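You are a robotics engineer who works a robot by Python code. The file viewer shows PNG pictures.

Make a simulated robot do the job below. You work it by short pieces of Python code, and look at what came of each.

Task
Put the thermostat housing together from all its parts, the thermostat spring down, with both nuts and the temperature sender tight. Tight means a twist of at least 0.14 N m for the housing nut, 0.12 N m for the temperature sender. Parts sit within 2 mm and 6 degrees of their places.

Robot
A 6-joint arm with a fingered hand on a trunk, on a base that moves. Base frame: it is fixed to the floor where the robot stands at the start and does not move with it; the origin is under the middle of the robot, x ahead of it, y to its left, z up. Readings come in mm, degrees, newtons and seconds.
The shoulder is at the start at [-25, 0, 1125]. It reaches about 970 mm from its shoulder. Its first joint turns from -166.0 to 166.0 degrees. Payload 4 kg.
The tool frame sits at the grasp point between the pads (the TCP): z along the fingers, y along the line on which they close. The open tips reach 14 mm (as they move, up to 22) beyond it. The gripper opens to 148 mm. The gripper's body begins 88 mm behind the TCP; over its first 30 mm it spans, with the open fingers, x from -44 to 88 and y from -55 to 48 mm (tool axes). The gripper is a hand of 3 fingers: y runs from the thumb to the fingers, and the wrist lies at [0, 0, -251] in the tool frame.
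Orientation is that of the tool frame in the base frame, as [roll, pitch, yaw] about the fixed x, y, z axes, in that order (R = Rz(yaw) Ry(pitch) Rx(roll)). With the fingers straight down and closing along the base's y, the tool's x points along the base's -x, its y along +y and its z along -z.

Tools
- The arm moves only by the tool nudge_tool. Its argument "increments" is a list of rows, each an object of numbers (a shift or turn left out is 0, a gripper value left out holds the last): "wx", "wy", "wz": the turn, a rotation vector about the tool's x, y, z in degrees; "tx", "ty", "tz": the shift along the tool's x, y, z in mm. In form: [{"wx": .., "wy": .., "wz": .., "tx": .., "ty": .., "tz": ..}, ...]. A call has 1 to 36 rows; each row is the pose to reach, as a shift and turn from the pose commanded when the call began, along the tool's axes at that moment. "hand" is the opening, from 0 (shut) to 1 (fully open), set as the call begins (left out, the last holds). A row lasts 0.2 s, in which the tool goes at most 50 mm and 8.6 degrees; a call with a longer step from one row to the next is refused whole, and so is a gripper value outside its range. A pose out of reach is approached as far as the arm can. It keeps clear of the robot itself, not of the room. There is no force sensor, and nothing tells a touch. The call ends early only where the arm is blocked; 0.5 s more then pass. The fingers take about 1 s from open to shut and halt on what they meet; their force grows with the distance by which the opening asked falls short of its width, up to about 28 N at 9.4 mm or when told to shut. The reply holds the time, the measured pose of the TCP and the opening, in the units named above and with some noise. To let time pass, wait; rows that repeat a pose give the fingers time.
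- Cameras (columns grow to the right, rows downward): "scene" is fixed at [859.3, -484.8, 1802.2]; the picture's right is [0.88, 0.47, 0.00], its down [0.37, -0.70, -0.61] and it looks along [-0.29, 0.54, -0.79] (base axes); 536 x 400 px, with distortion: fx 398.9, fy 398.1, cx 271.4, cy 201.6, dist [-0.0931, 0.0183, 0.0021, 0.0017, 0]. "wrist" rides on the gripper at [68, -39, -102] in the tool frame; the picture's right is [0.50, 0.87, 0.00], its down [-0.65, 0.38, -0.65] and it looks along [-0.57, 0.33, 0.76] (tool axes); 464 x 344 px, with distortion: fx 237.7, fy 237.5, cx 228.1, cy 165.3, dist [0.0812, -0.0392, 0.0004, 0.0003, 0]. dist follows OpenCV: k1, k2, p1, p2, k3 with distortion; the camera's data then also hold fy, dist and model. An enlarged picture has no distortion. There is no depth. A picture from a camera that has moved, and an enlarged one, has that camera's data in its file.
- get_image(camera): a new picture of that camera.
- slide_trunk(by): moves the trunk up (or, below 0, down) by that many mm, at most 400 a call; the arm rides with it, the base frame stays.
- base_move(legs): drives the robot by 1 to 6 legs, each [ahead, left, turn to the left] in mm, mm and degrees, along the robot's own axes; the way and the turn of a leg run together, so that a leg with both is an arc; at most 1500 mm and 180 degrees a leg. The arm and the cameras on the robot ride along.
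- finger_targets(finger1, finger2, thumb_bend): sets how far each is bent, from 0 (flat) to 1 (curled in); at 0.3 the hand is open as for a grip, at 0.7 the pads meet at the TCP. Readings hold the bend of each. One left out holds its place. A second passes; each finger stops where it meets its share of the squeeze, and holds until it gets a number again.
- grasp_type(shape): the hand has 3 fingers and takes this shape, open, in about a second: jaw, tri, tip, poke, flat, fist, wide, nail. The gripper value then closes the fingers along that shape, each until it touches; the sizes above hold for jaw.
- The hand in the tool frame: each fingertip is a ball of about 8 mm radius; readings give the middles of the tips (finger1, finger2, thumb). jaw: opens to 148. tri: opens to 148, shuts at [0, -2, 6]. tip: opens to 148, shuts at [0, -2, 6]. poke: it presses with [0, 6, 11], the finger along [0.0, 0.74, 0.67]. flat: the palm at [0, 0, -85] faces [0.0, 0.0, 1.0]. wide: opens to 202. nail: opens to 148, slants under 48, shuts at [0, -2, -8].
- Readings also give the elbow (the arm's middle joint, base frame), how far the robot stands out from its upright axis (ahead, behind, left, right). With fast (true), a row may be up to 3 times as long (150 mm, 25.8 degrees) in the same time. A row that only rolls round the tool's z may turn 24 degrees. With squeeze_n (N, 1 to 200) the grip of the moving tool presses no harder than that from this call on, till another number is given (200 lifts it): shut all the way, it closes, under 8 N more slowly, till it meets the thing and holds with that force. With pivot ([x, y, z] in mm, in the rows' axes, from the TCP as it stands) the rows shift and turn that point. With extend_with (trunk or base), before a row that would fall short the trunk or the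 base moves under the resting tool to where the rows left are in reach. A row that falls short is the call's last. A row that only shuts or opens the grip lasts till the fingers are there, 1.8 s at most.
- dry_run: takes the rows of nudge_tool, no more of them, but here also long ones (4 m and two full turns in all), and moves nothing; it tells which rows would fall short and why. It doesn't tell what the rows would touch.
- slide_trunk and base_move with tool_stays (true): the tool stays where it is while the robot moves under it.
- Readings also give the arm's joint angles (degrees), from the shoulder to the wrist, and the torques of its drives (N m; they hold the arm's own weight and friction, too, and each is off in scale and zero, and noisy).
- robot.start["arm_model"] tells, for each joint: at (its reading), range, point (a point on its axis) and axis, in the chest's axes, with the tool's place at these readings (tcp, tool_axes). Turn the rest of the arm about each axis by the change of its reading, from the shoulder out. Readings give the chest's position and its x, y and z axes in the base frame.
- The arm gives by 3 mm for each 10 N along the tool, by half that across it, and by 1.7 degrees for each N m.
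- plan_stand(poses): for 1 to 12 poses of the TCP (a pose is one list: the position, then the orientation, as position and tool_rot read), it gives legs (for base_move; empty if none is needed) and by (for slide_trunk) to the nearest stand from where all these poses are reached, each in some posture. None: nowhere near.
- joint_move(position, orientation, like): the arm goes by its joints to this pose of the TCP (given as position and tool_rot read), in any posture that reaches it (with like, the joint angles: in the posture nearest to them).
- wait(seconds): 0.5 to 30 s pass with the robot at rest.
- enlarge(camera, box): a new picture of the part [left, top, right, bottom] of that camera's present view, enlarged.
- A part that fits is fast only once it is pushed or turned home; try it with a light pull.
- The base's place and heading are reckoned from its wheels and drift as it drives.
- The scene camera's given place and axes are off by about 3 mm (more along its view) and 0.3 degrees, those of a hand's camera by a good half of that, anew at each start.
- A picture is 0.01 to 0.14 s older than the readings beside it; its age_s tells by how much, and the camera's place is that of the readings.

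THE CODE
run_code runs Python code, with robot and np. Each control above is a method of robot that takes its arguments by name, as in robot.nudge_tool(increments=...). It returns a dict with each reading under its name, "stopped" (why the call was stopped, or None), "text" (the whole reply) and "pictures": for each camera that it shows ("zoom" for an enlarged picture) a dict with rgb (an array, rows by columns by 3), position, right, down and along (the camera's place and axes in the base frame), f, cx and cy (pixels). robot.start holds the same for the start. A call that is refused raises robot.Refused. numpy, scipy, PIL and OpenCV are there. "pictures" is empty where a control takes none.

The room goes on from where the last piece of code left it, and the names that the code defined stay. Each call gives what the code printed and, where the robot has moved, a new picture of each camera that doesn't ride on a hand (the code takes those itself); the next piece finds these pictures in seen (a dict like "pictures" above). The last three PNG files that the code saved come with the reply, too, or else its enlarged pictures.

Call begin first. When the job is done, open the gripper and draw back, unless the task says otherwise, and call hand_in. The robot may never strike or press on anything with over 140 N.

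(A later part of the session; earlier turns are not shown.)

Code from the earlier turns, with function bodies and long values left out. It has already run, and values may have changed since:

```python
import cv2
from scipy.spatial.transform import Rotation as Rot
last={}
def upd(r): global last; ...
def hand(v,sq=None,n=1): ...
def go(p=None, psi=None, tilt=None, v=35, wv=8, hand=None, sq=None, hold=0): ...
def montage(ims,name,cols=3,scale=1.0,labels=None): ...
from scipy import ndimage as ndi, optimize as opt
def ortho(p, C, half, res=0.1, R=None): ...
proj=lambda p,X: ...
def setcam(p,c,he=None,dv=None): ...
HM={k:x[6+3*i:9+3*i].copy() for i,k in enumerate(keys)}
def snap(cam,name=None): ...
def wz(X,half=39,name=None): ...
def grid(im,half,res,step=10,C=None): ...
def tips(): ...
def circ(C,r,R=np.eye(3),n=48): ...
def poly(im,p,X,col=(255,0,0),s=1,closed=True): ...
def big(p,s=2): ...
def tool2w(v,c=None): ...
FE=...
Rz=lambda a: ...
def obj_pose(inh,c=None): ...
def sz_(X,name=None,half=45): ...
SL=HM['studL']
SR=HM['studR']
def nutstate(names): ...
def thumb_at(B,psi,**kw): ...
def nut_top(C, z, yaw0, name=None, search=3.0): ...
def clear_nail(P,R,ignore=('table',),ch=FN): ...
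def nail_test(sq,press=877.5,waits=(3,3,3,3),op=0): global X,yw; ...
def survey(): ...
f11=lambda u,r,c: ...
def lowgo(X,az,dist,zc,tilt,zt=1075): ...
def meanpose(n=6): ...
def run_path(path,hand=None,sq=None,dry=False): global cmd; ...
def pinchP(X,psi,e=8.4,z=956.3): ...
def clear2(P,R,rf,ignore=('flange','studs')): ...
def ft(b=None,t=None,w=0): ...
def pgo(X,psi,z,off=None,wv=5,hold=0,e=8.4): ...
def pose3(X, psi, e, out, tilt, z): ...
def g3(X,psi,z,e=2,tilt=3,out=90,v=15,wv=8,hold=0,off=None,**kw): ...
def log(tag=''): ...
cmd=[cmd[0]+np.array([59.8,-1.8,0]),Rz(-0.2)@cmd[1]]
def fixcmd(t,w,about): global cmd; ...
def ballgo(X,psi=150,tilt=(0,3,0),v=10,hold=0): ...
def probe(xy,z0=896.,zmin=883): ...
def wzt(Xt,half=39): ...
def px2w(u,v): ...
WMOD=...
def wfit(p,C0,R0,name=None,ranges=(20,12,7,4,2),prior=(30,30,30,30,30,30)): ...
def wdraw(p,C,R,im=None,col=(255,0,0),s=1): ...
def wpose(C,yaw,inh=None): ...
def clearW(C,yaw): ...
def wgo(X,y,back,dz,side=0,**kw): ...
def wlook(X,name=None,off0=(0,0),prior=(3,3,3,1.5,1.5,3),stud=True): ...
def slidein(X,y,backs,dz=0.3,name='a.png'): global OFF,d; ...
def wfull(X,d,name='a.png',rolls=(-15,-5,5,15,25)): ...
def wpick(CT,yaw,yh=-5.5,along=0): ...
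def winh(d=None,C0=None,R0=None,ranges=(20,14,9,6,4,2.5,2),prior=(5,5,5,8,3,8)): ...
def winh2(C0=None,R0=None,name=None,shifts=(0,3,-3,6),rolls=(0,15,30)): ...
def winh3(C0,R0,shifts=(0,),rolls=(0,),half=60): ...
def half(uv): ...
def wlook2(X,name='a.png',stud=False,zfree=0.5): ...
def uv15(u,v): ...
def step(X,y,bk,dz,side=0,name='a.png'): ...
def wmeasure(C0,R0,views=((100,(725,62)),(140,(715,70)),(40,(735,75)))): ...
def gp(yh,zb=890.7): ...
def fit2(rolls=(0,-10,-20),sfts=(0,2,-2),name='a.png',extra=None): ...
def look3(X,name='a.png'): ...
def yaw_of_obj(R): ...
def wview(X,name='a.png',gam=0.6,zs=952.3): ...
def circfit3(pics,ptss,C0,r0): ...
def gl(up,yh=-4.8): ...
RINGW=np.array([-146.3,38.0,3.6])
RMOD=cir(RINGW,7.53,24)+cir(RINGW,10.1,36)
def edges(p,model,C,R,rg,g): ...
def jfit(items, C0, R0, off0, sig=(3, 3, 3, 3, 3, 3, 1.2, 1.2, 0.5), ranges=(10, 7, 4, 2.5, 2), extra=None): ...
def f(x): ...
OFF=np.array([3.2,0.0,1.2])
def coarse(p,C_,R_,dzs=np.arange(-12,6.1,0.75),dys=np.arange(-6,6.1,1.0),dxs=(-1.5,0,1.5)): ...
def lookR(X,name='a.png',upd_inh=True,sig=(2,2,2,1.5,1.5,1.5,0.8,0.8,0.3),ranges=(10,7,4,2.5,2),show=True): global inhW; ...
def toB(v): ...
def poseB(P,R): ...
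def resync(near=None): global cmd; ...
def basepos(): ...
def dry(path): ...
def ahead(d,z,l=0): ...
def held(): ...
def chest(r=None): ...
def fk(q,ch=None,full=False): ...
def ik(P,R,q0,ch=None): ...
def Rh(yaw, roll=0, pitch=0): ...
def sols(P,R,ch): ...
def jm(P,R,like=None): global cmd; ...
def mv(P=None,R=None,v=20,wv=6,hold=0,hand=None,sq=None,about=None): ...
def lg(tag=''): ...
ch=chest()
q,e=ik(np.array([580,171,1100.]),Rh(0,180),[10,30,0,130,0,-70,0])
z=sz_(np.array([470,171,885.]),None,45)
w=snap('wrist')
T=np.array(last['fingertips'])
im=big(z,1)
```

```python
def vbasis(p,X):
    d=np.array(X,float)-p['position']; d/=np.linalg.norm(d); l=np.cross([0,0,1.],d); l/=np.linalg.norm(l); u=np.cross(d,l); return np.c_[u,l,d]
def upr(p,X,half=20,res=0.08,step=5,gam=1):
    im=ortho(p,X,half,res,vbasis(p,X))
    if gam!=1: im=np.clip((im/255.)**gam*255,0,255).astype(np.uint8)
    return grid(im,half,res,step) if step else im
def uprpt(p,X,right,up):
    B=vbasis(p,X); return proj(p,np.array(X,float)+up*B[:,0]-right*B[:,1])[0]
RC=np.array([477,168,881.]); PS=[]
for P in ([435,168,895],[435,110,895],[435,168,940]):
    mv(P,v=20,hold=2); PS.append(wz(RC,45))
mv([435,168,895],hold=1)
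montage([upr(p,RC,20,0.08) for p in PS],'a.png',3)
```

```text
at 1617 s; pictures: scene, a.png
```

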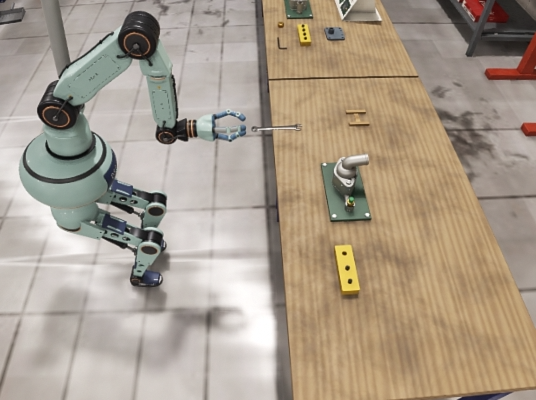

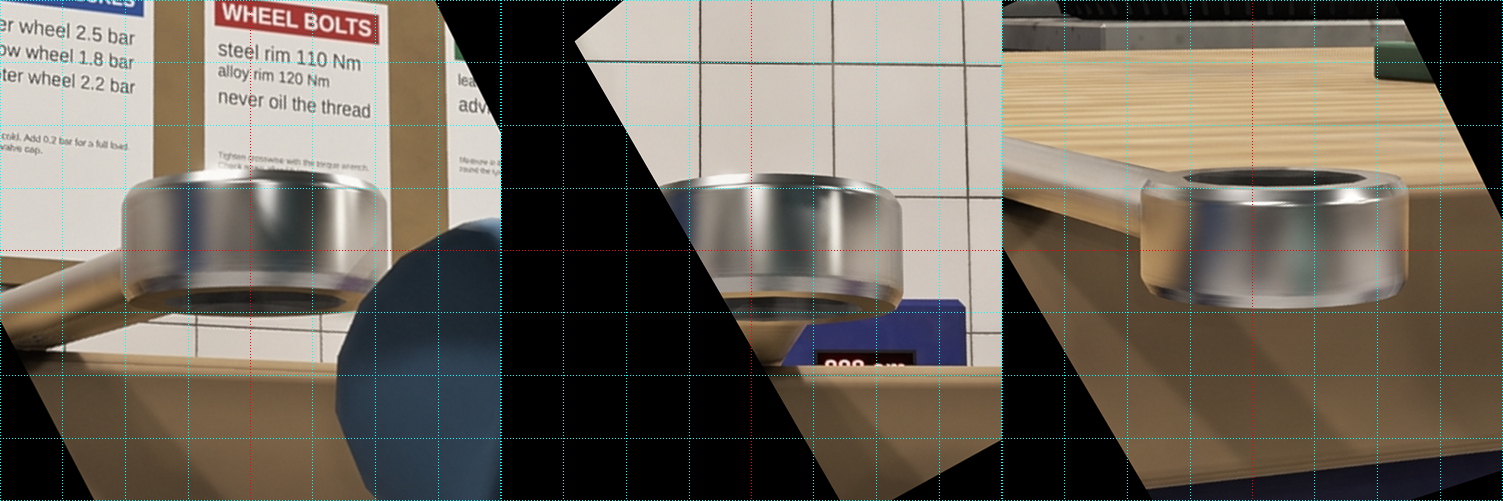

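```python
mv([445,166.5,884.7],hold=1); mv([505,166.5,884.7],v=10,hold=1); lg(); z0=sz_(np.array([520,171,885.]),None,40)
mv([515,166.5,884.7],v=5,hold=1); lg()
z=sz_(np.array([520,171,885.]),None,40); w=snap('wrist'); p=wzt([0,0,6],60)
montage([z0,z,w,upr(p,tool2w([0,0,6]),30,0.15)],'a.png',2,1.3)
```

```text
t 1619.1 P [505.  166.5 884.7] err [ 0.3 -0.6  1.3] [-0.1 -0.2  0.1] tq [ -1.24 -19.19  -2.69  -0.16  -0.96  -0.03] r [25.3 26.3 24.2] tz [5.8 6.9 5.7] q [  0.  41. 123.  -0. -85.   0.]
 t 1620.0 P [515.  166.5 884.7] err [-0.3 -2.1  0.8] [-0.1 -0.2  0.1] tq [ -1.01 -18.68  -3.16  -0.23  -0.99  -0.01] r [25.3 26.3 24.2] tz [5.8 6.9 5.7] q [  0.  41. 122.  -1. -84.   0.]
at 1620 s; pictures: scene, a.png
```

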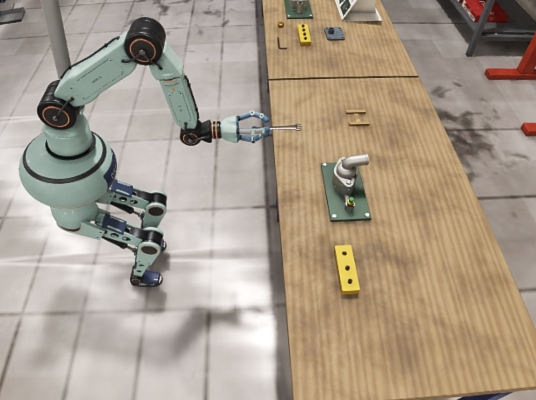

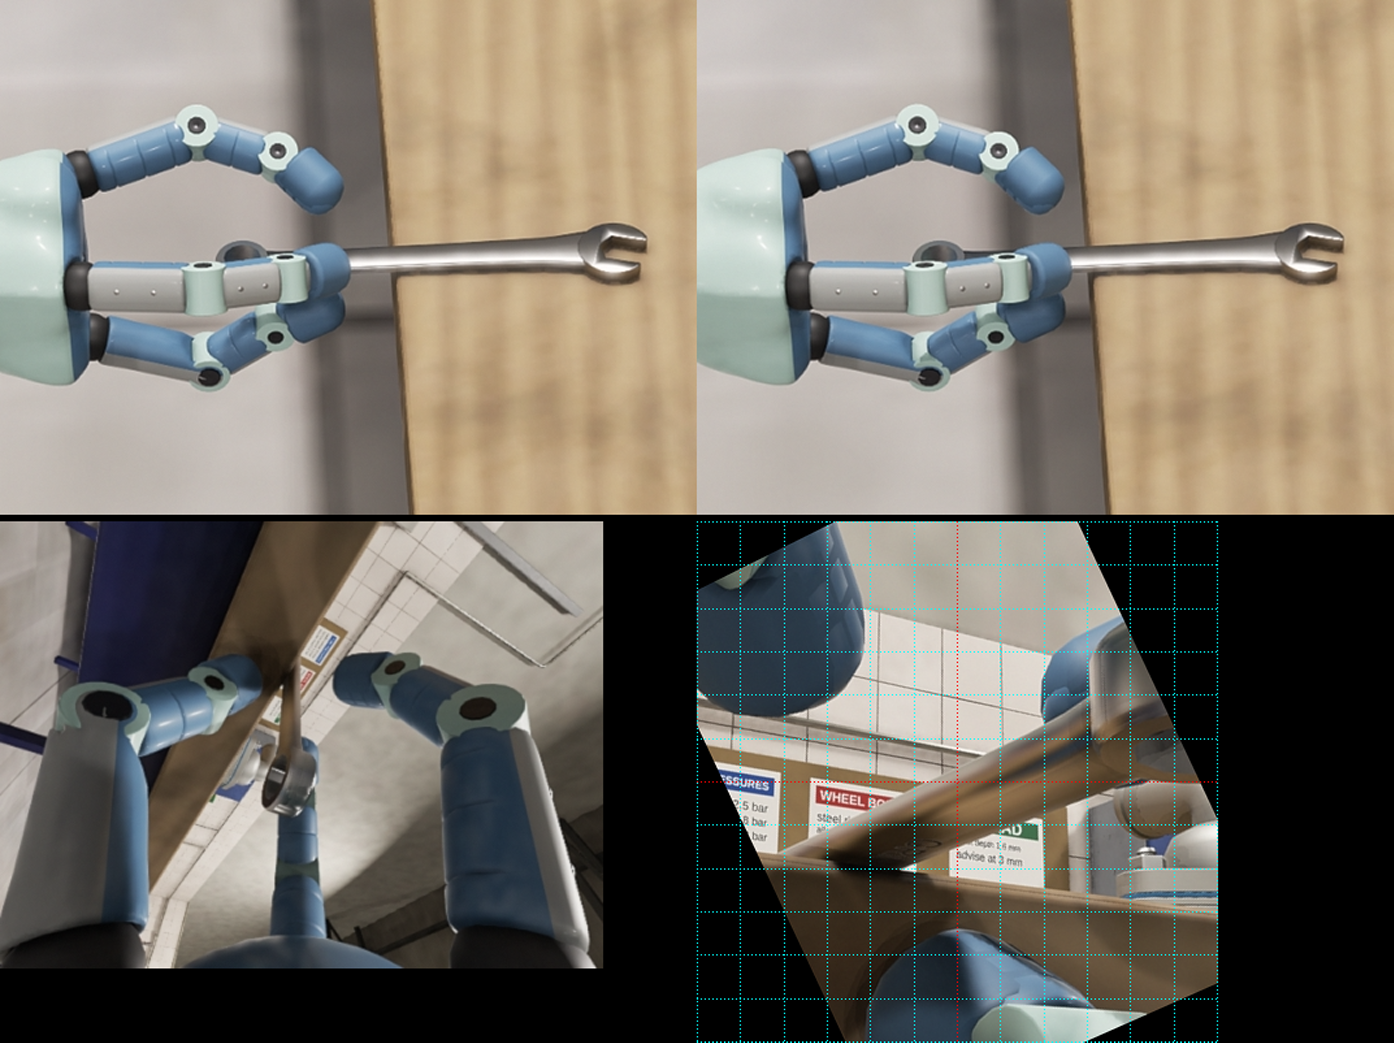

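```python
def gl2(name='a.png',X=None):
    z=sz_(tool2w([0,0,30]) if X is None else X,None,40); p=wzt([0,0,6],80); return z,p
mv([520,166.5,884.7],v=5,hold=1); hand(17/148,sq=6,n=4); lg(); a=gl2()
hand(0,sq=6,n=6); lg(); b=gl2()
montage([a[0],upr(a[1],tool2w([0,0,6]),30,0.15),b[0],upr(b[1],tool2w([0,0,6]),30,0.15)],'a.png',2,1.3)
```

```text
t 1622.2 P [520.  166.5 884.7] err [-0.  -0.8  0. ] [-0.1 -0.2  0.1] tq [ -1.04 -19.24  -3.24  -0.17  -1.04  -0.04] r [15.7 16.8 15.8] tz [5.9 6.4 6.1] q [  0.  41. 121.  -1. -83.   0.]
 t 1624.0 P [520.  166.5 884.7] err [-0.  -0.8 -0.1] [-0.1 -0.2  0.1] tq [ -1.07 -19.63  -3.26  -0.17  -1.19  -0.04] r [ 8.2  8.2 10.6] tz [5.5 6.4 5.8] q [  0.  41. 121.  -1. -83.   0.]
at 1624 s; pictures: scene, a.png
```

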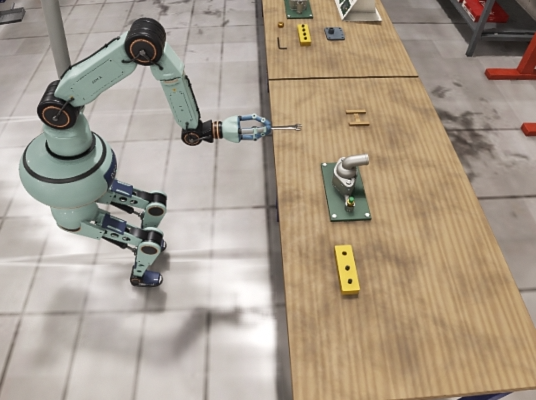

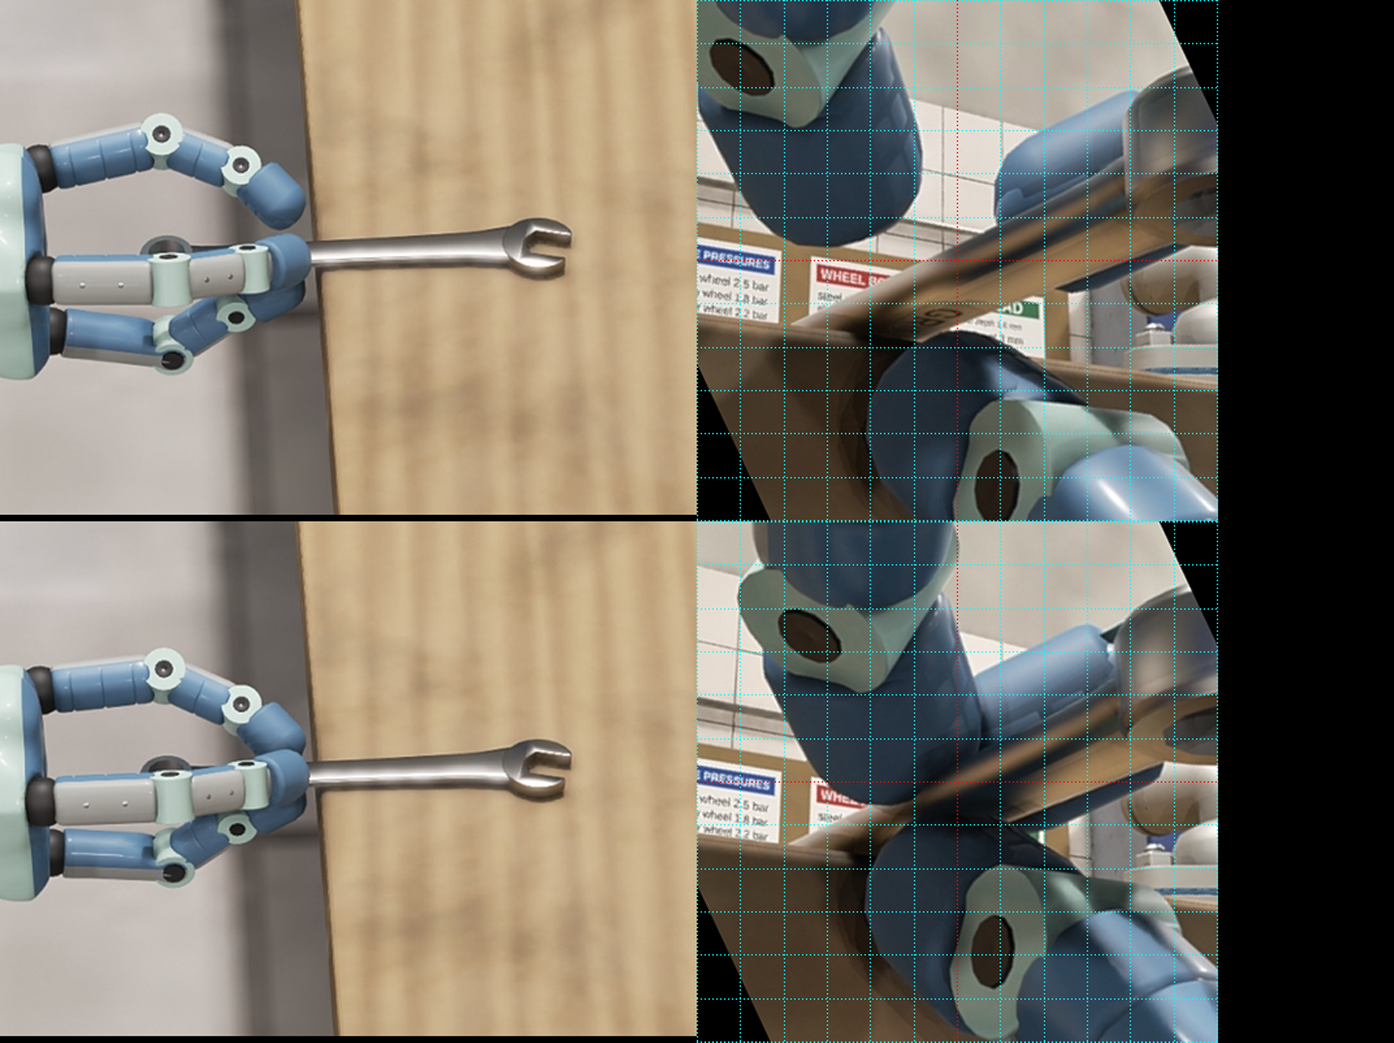

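```python
ims=[]
for s_ in (14,28):
    hand(0,sq=s_,n=5); lg(s_); upd(robot.wait(seconds=1.5)); lg(s_); b=gl2(); ims+=[b[0],upr(b[1],tool2w([0,0,6]),30,0.15)]
    if tips()[[0,2,4]].max()>13: break
montage(ims,'a.png',2,1.3)
```

```text
14 t 1625.1 P [520.  166.5 884.7] err [-0.  -0.8 -0.1] [-0.1 -0.2  0.1] tq [ -1.12 -19.79  -3.21  -0.17  -1.28  -0.04] r [ 8.1  8.3 10.1] tz [4.9 4.4 6.1] q [  0.  41. 121.  -1. -83.   0.]
14 t 1626.6 P [520.  166.5 884.7] err [ 0.1 -0.8 -0.1] [-0.1 -0.2  0.1] tq [ -0.85 -19.88  -3.25  -0.21  -1.19  -0.06] r [ 8.1  8.3 10.1] tz [4.9 4.4 6.1] q [  0.  41. 121.  -1. -83.   0.]
28 t 1627.7 P [520.  166.5 884.7] err [ 0.1 -0.8 -0.1] [-0.1 -0.2  0.1] tq [ -1.28 -19.72  -3.51  -0.15  -1.18  -0.05] r [8.1 8.3 8.3] tz [4.9 4.4 4.8] q [  0.  41. 121.  -1. -83.   0.]
28 t 1629.2 P [520.  166.5 884.7] err [-0.  -0.8 -0.1] [-0.1 -0.2  0.1] tq [ -1.23 -19.51  -3.44  -0.19  -1.26  -0.03] r [8.1 7.1 8.3] tz [4.9 5.2 4.8] q [  0.  41. 121.  -1. -83.   0.]
at 1629 s; pictures: scene, a.png
```

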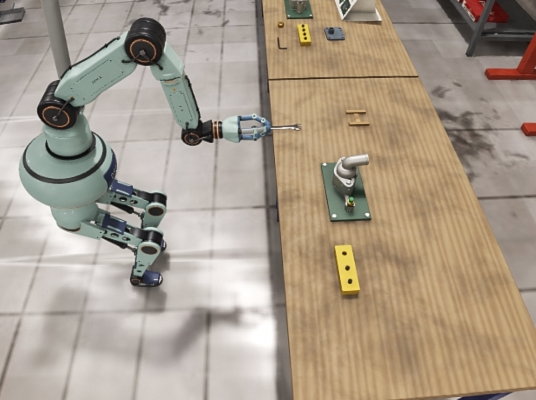

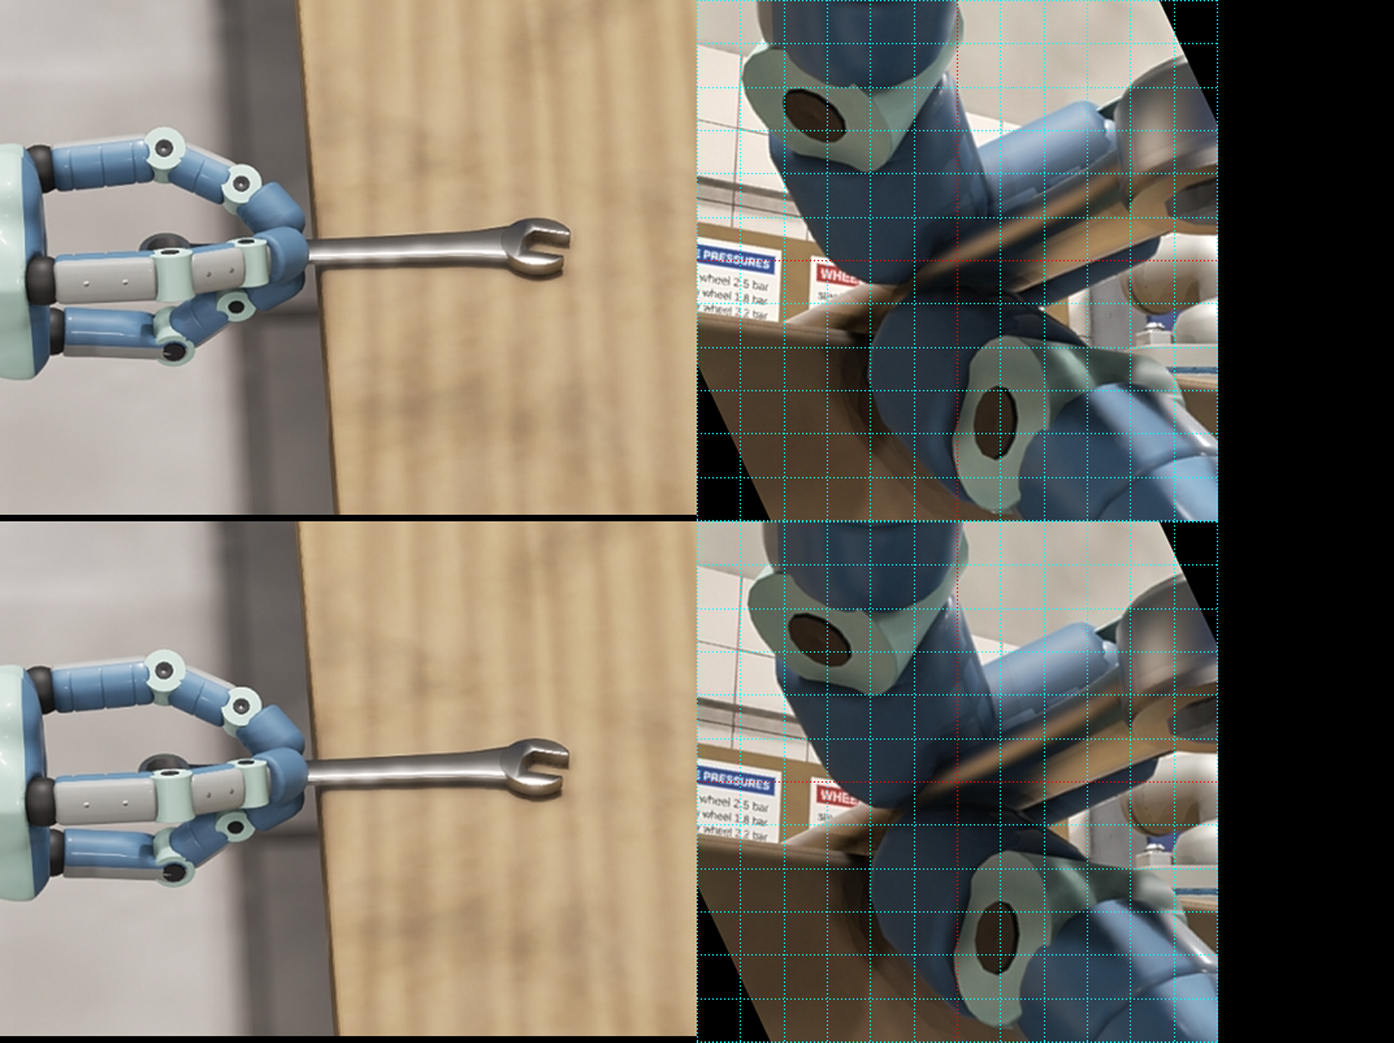

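```python
def jv(): 
    return wzt([0,-2,112],30), sz_(tool2w([0,0,60]),None,40)
mv([520,166.5,900],v=4,hold=1); lg(); a=jv()
upd(robot.wait(seconds=3)); lg(); b=jv()
montage([a[1],upr(a[0],tool2w([0,-2,112]),30,0.15),b[1],upr(b[0],tool2w([0,-2,112]),30,0.15)],'a.png',2,1.3)
```

```text
t 1630.4 P [520.  166.5 900. ] err [ 0.5 -0.4  1.1] [ 0.  -0.2  0.1] tq [ -0.55 -19.45  -3.8   -0.24  -1.23   0.01] r [7.3 7.1 8.3] tz [4.  5.2 4.8] q [  0.  39. 122.  -0. -82.   0.]
 t 1633.4 P [520.  166.5 900. ] err [ 0.6 -0.5  1. ] [ 0.  -0.2  0.1] tq [ -0.96 -19.44  -3.83  -0.18  -1.25  -0.05] r [7.3 6.5 8.3] tz [4.  4.6 4.8] q [  0.  39. 122.  -0. -82.   0.]
at 1633 s; pictures: scene, a.png
```

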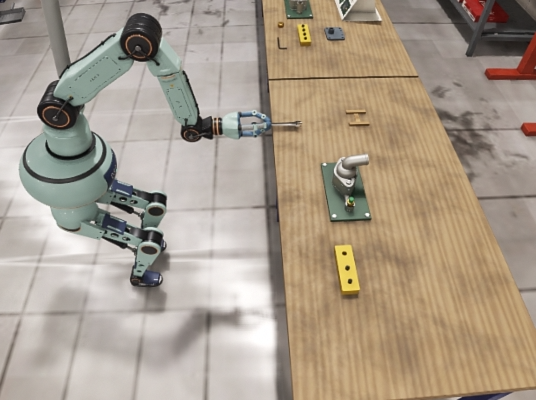

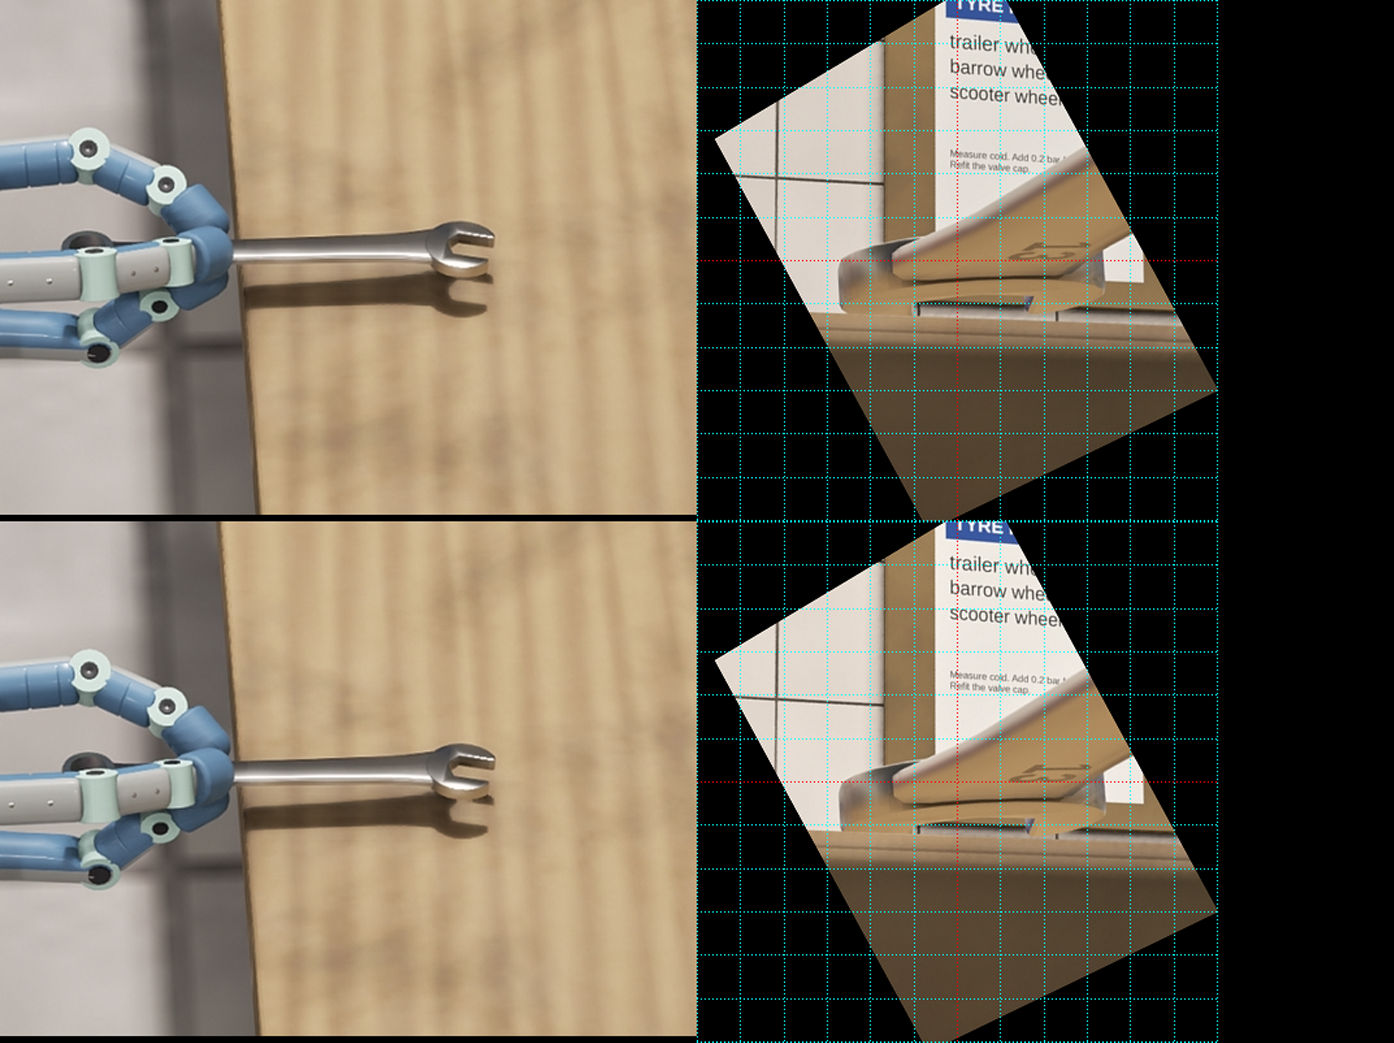

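```python
def held2():
    r=tips()[[0,2,4]]; return 5<r.min() and r.max()<13
hand(0,sq=22,n=1)
mv([520,166.5,960],v=12); mv([590,166.5,1040],v=20,hold=1); lg(); a=jv()
path=[]
P0=np.array([590,166.5,1040]); P1=np.array([590,-205,1040.])
for k in np.linspace(0,1,6):
    q,e=ik(P0+(P1-P0)*k,Rh(13.4*k,180),last['joint angles']); print(q.round(0),round(e,1))
mv(P1,Rh(13.4,180),v=25,hold=1); lg(); b=jv()
montage([a[1],upr(a[0],tool2w([0,-2,112]),30,0.15),b[1],upr(b[0],tool2w([0,-2,112]),30,0.15)],'a.png',2,1.0)
```

```text
t 1637.3 P [ 590.   166.5 1040. ] err [ 0.5 -0.9  1.6] [ 0.  -0.2  0.1] tq [ -0.87 -19.14  -6.37  -0.17  -1.22  -0.06] r [7.7 8.5 8.3] tz [4.4 5.  4.8] q [  0.  24. 111.  -0. -56.   0.]
[  0.  25.   0. 111.  -1. -56.   0.] 0.0
[ 11.  26.   0. 109. -16. -57.  11.] 0.0
[ 21.  29.   0. 104. -31. -59.  21.] 0.0
[ 30.  33.   0.  96. -44. -61.  32.] 0.0
[ 37.  40.   0.  83. -55. -63.  42.] 0.0
[ 43.  49.   0.  66. -64. -66.  54.] 0.0
 t 1640.9 P [ 590. -205. 1040.] err [-1.2  0.   1.1] [ 0.1  0.1 -0.4] tq [  1.43 -24.95  -7.22   0.8   -0.64  -0.08] r [7.7 8.5 8.1] tz [4.4 5.  3.7] q [ 43.  48.  67. -64. -65.  53.]
at 1641 s; pictures: scene, a.png
```

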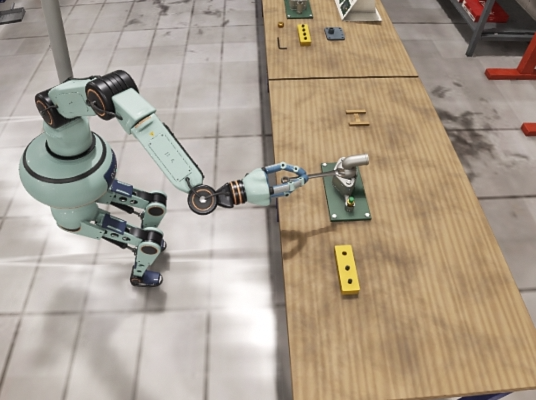

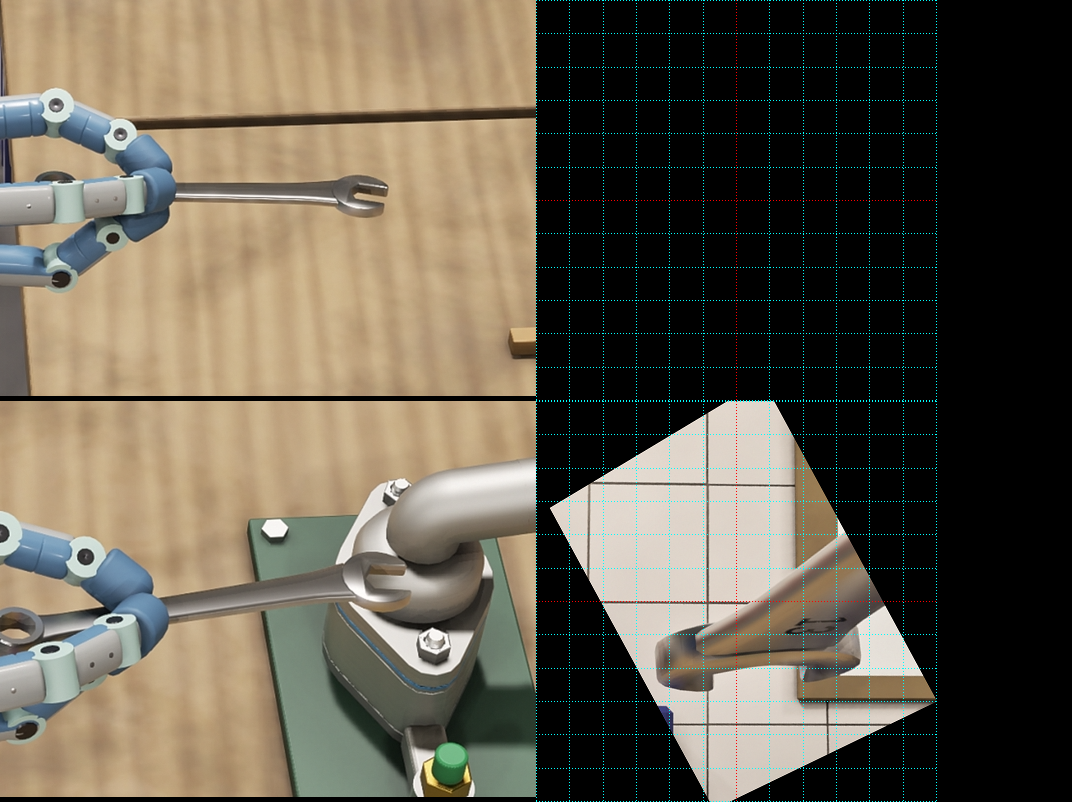

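```python
def jv(half=30):
    X=tool2w([0,-2,112]); p=wz(X,30); s=sz_(tool2w([0,0,60]),None,40); return [s,upr(p,X,half,half/200)]
hand(0,sq=28,n=2); lg(); a=jv()
mv([600,-205,1030]); 
path=[(cmd[0].copy(),Rh(13.4,r)) for r in np.linspace(180,0,13)[1:]]
run_path(path+[path[-1]]*2); lg(); b=jv(); upd(robot.wait(seconds=2)); lg(); c=jv()
montage(a+b+c,'a.png',2,1.0)
```

```text
t 1641.6 P [ 590. -205. 1040.] err [-1.   0.2  1.4] [-0.   0.2  0.1] tq [  1.41 -24.45  -7.35   0.86  -0.74  -0.08] r [7.7 7.6 7.5] tz [4.4 5.4 3.4] q [ 43.  48.  67. -64. -66.  54.]
 t 1645.5 P [ 600. -205. 1030.] err [-0.1  0.5 -0.3] [-0.2  0.1 -0.2] tq [  1.92 -25.01  -7.44   0.65  -0.71  -0.03] r [6.9 7.6 7.5] tz [5.2 5.4 3.4] q [  42.   50.   64.  -64.  -64. -127.]
 t 1647.5 P [ 600. -205. 1030.] err [-0.   0.4 -0.3] [-0.1  0.3  0. ] tq [  1.75 -24.93  -7.54   0.73  -0.74  -0.07] r [6.9 7.6 7.5] tz [5.2 5.4 3.4] q [  42.   50.   64.  -64.  -64. -126.]
at 1648 s; pictures: scene, a.png
```

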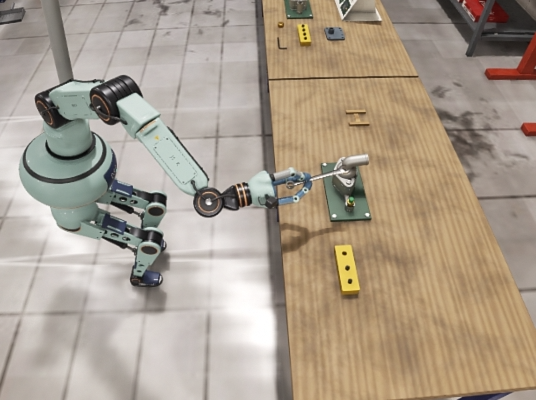

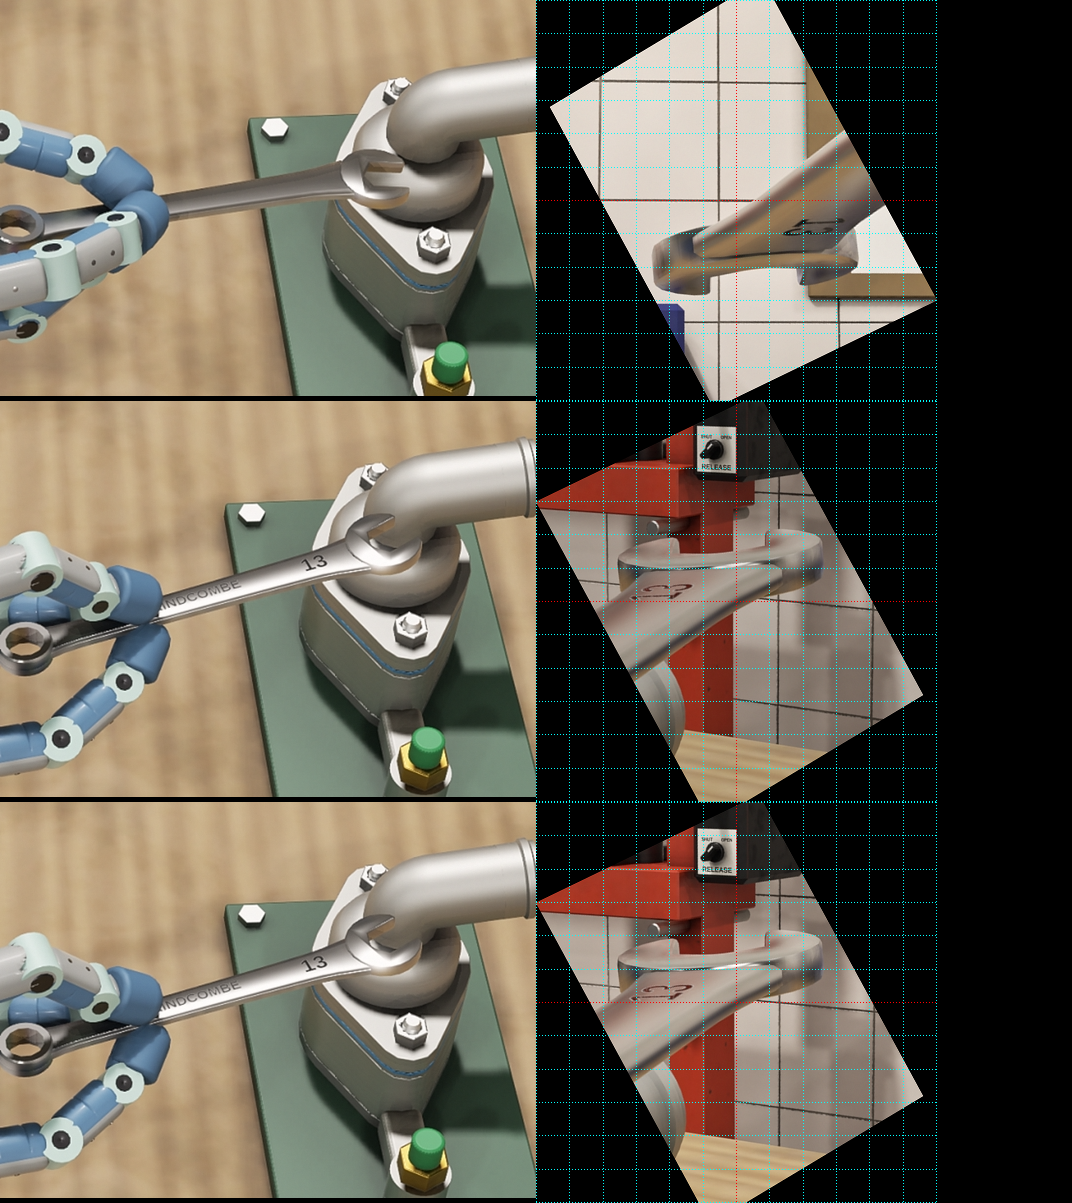

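```python
w=snap('wrist'); im=big(w,2)
for k,X in HM.items():
    u=proj(w,X)[0]*2; cv2.circle(im,(int(u[0]),int(u[1])),3,(255,0,0),-1); cv2.putText(im,k,(int(u[0])+4,int(u[1])),0,0.4,(255,255,0),1)
print({k:np.round(v,1) for k,v in HM.items()}, FE, OFF)
ps=[wz(X,30) for X in (SR,SL)]
montage([im,np.vstack([upr(p,X,17,0.1) for p,X in zip(ps,(SR,SL))])],'a.png',2)
print(len(RMOD),RINGW)
```

```text
{'studR': array([ 737.6, -138.4,  952.3]), 'studL': array([738.1, -48. , 952.3]), 'boss': array([ 737.3, -191.7,  914.9]), 'bore': array([737.8, -93.2, 927.7]), 'bNR': array([ 689.9, -217.8,  894.4]), 'bFR': array([ 784.4, -218.3,  894.6]), 'bNL': array([691. , -18.4, 894.6]), 'bFL': array([785.5, -19. , 894.6])} {'studR': (array([ 737.62, -138.37,  952.29]), 2.98, 0.15, 0.06), 'studL': (array([738.15, -47.96, 952.3 ]), 2.98, 0.15, 0.06), 'boss': (array([ 737.35, -191.68,  914.94]), 13.0, 0.3, 0.1), 'bore': (array([737.85, -93.19, 927.66]), 22.0, 0.4, 0.15), 'bosshole': (array([ 737.35, -191.68,  914.94]), 7.0, 0.3, 0.08)} [3.2 0.  1.2]
60 [-146.3   38.     3.6]
at 1648 s; pictures: a.png
```

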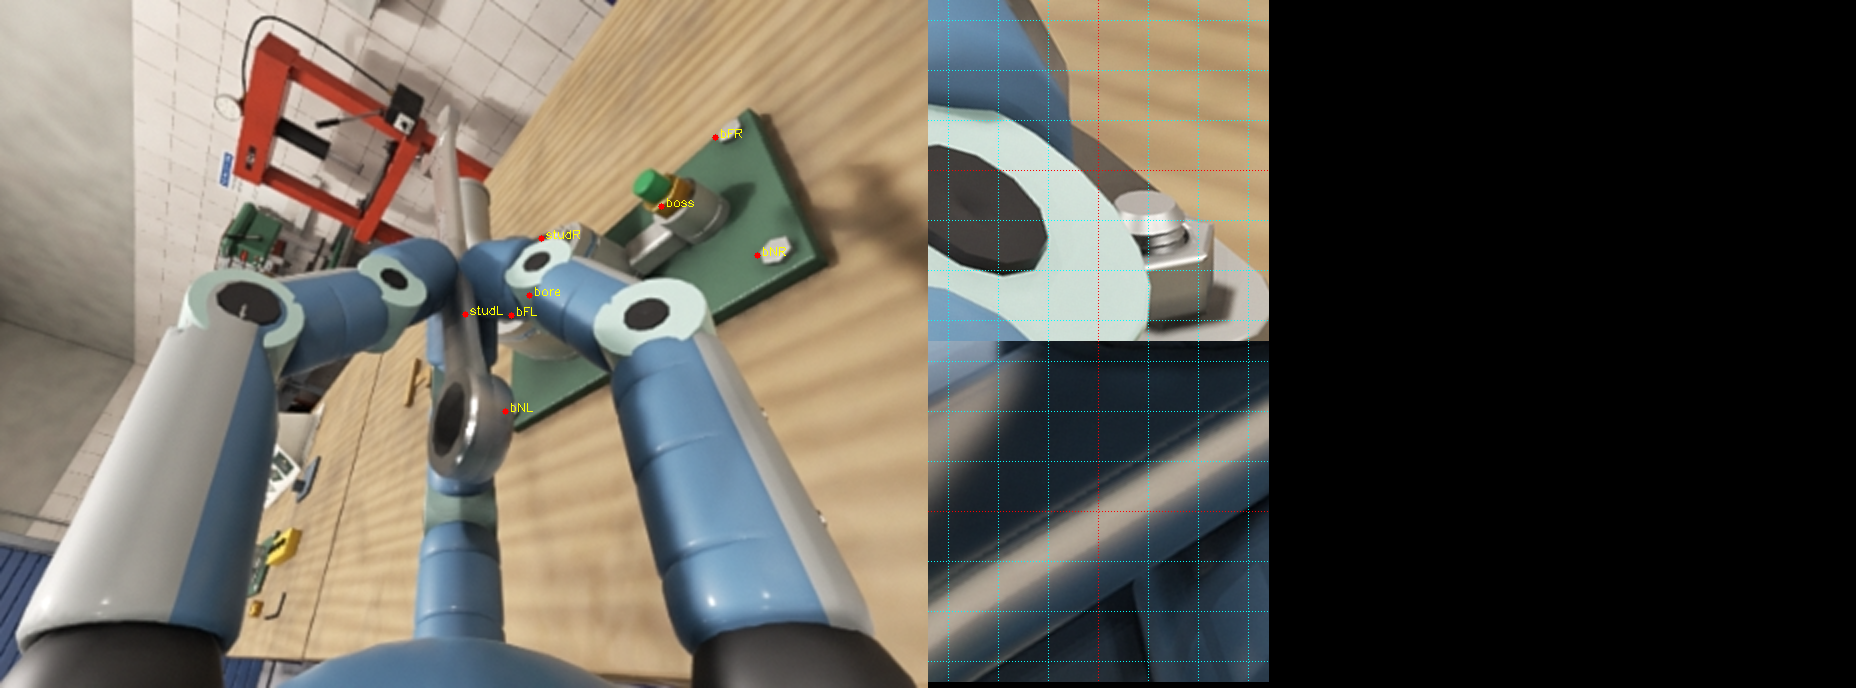

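```python
LM=['studR','bNR','bFR']; V1=[wz(HM[k]+[5,-3,0],25) for k in LM]
mv([590,-190,990],Rh(-5,0),v=15,hold=2); lg(); LM2=['studR','studL','bNR','bFR']; V2=[wz(HM[k]+[5,-3,0],25) for k in LM2]
montage([upr(p,HM[k],20,0.1) for p,k in zip(V1+V2,LM+LM2)]+[snap('wrist')['rgb'][:,30:430]],'a.png',4)
```

```text
t 1648.9 P [ 590. -190.  990.] err [-1.9 -0.4  0.7] [-0.2  0.1 -0.2] tq [  1.19 -23.9   -7.11   0.42  -1.1   -0.09] r [6.9 7.6 7.5] tz [5.2 5.4 3.4] q [  36.   43.   86.  -36.  -57. -151.]
at 1649 s; pictures: scene, a.png
```

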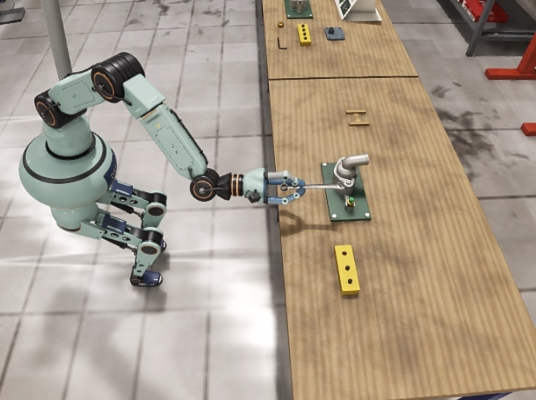

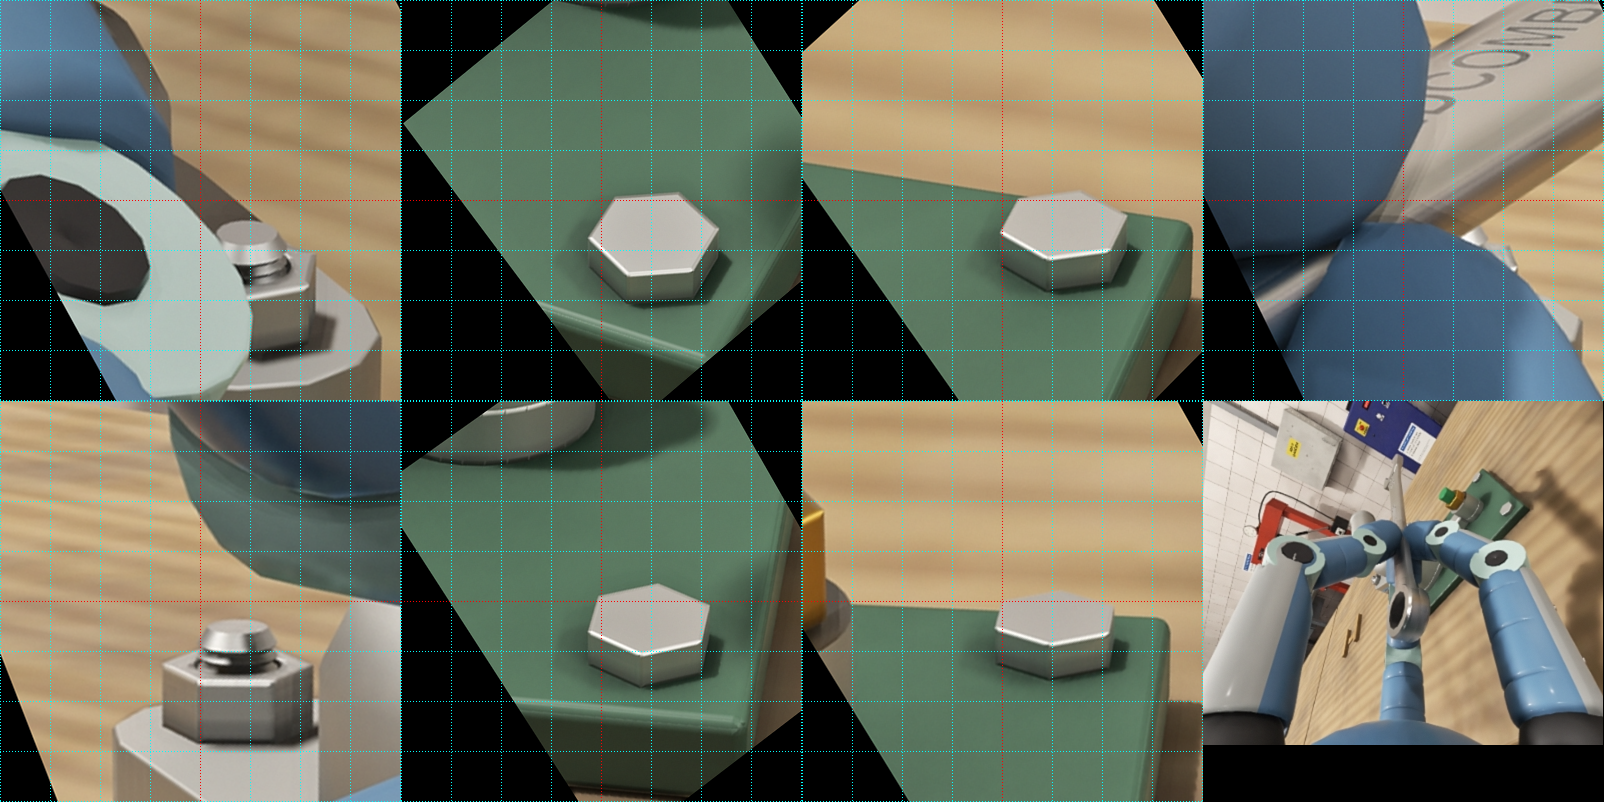

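```python
obs=[(V1[0],'studR',4.8,-3.6),(V1[1],'bNR',5.35,-3.4),(V1[2],'bFR',6.3,-2.4),(V2[1],'studL',3.9,-2.6),(V2[2],'bNR',4.85,-1.7),(V2[3],'bFR',5.3,-1.6)]
ob=[(p,HM[k],uprpt(p,HM[k],r_,u_)) for p,k,r_,u_ in obs]
def reg(ob,sig=(10,10,3,0.15,0.15,0.6)):
    c0=cmd[0].copy()
    def f(d):
        res=[]; Q=Rot.from_rotvec(d[3:],degrees=True).as_matrix()
        for p,X,uv in ob:
            P,R=p['cmd']; q=setcam(p,(c0+Q@(P-c0)+d[:3],Q@R)); res+=list((proj(q,X)[0]-uv)/p['f']*np.linalg.norm(X-p['position'])/0.3)
        return np.r_[res,d/np.array(sig)]
    o=opt.least_squares(f,np.zeros(6)); print('d',o.x,'res',(o.fun[:-6]*0.3).round(2)); return o.x
d=reg(ob); fixcmd(d[:3],d[3:],cmd[0].copy()); print(cmd[0],Rot.from_matrix(cmd[1]@Rh(-5).T).as_rotvec(degrees=True))
print(len(WMOD),[np.round(m[0],1) for m in RMOD[::10]])
```

```text
d [0.28 5.4  2.15 0.07 0.11 0.09] res [-0.54 -0.06 -0.57 -0.04 -0.73  0.78  0.42 -0.5   0.95 -0.47  0.58 -0.32]
[ 590.28 -184.6   992.15] [0.07 0.11 0.09]
90 [array([-138.8,   38. ,    3.6]), array([-152.8,   41.8,    3.6]), array([-142.5,   31.5,    3.6]), array([-141.2,   46.7,    3.6]), array([-155.8,   41.5,    3.6]), array([-148.1,   28.1,    3.6])]
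at 1649 s; pictures: none, as the robot has not moved
```

```python
BW=np.array([[0,-1,0],[0,0,-1],[1,0,0.]])   # wrench-ish axes (x fwd,y left,z up) in tool axes
inhH=[np.array([-2,-10,109.]),BW@Rot.from_euler('xyz',[0,-3.5,0],degrees=True).as_matrix()@Rz(14.6)]
def wd(p,C,R,s=1,gam=1):
    im=big(p,s)
    if gam!=1: im=np.clip((im/255.)**gam*255,0,255).astype(np.uint8)
    im=wdraw(p,C,R,im,s=s)
    for r_ in (7.5,10.0): poly(im,p,circ(RINGW,r_)@R.T+C,(255,0,0),s)
    return im
def wpics():
    C,R=obj_pose(inhH); return wz(C,22),wz(C+R@RINGW,45),sz_(C+R@RINGW*0.45,None,42)
pj,pr_,ps_=wpics(); C,R=obj_pose(inhH)
montage([wd(pj,C,R),wd(pr_,C,R),wd(ps_,C,R)],'a.png',3)
```

```text
at 1649 s; pictures: a.png
```

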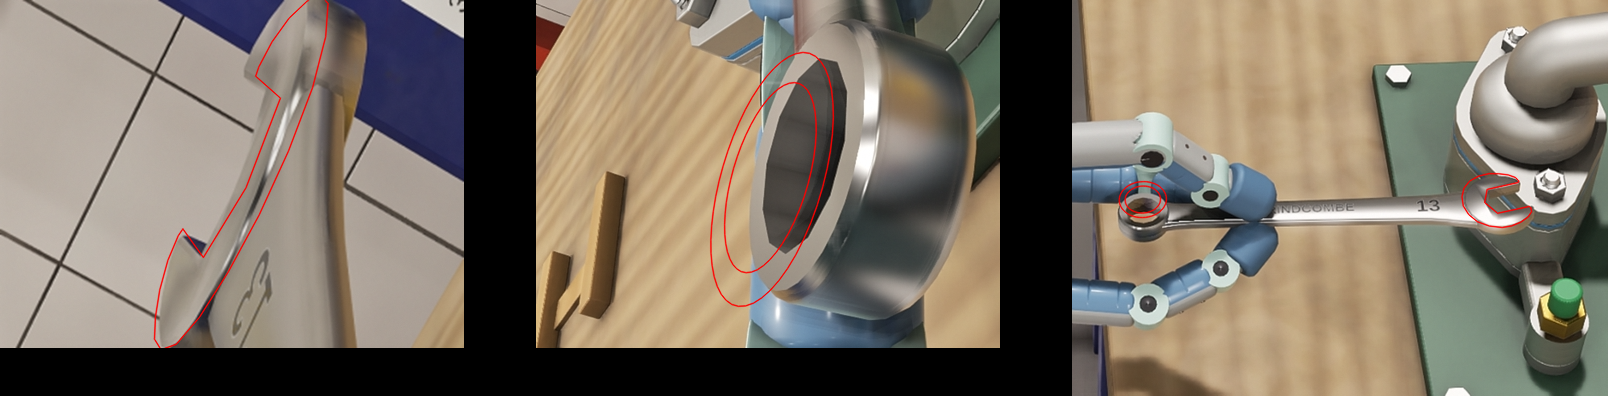

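```python
RINGW=np.array([-146.3,38,1.7]); RM2=[(p-[0,0,1.9],t) for p,t in RMOD]
def fitH(pics,C,R,ranges=(24,16,10,6,4,2.5,2),jr=0.25,sr=0.3):
    pj,pr_,ps_=pics
    C1,R1,of,q=jfit([(pr_,RM2,False,1),(pj,WMOD,False,jr),(ps_,WMOD,True,sr),(ps_,RM2,True,sr)],C,R,np.zeros(3),sig=(4,4,4,4,4,4,1,1,0.7),ranges=ranges)
    return C1,R1,of,q
def rpy(R): return Rot.from_matrix(R).as_euler('xyz',degrees=True)
C,R=obj_pose(inhH); pj=wz(C,26)
R=R@Rz(-14.6)@Rot.from_euler('xyz',[2,-0.8,0],degrees=True).as_matrix()@Rz(14.6)
C1,R1,of,q=fitH((pj,pr_,ps_),C,R); print(C1,rpy(R1),of,q, cmd[1].T@(C1-cmd[0]), cmd[1].T@(C1+R1@RINGW-cmd[0]))
montage([wd(pj,C1,R1),wd(pr_,C1,R1),wd(ps_,C1-of,R1)],'a.png',3)
```

```text
[ 699.29 -191.62 1001.47] [-0.68 -3.42 10.63] [-0.01  0.95  0.32] (248, 0.53) [ -2.35  -9.54 109.19] [  0.2   -1.75 -41.75]
at 1649 s; pictures: a.png
```

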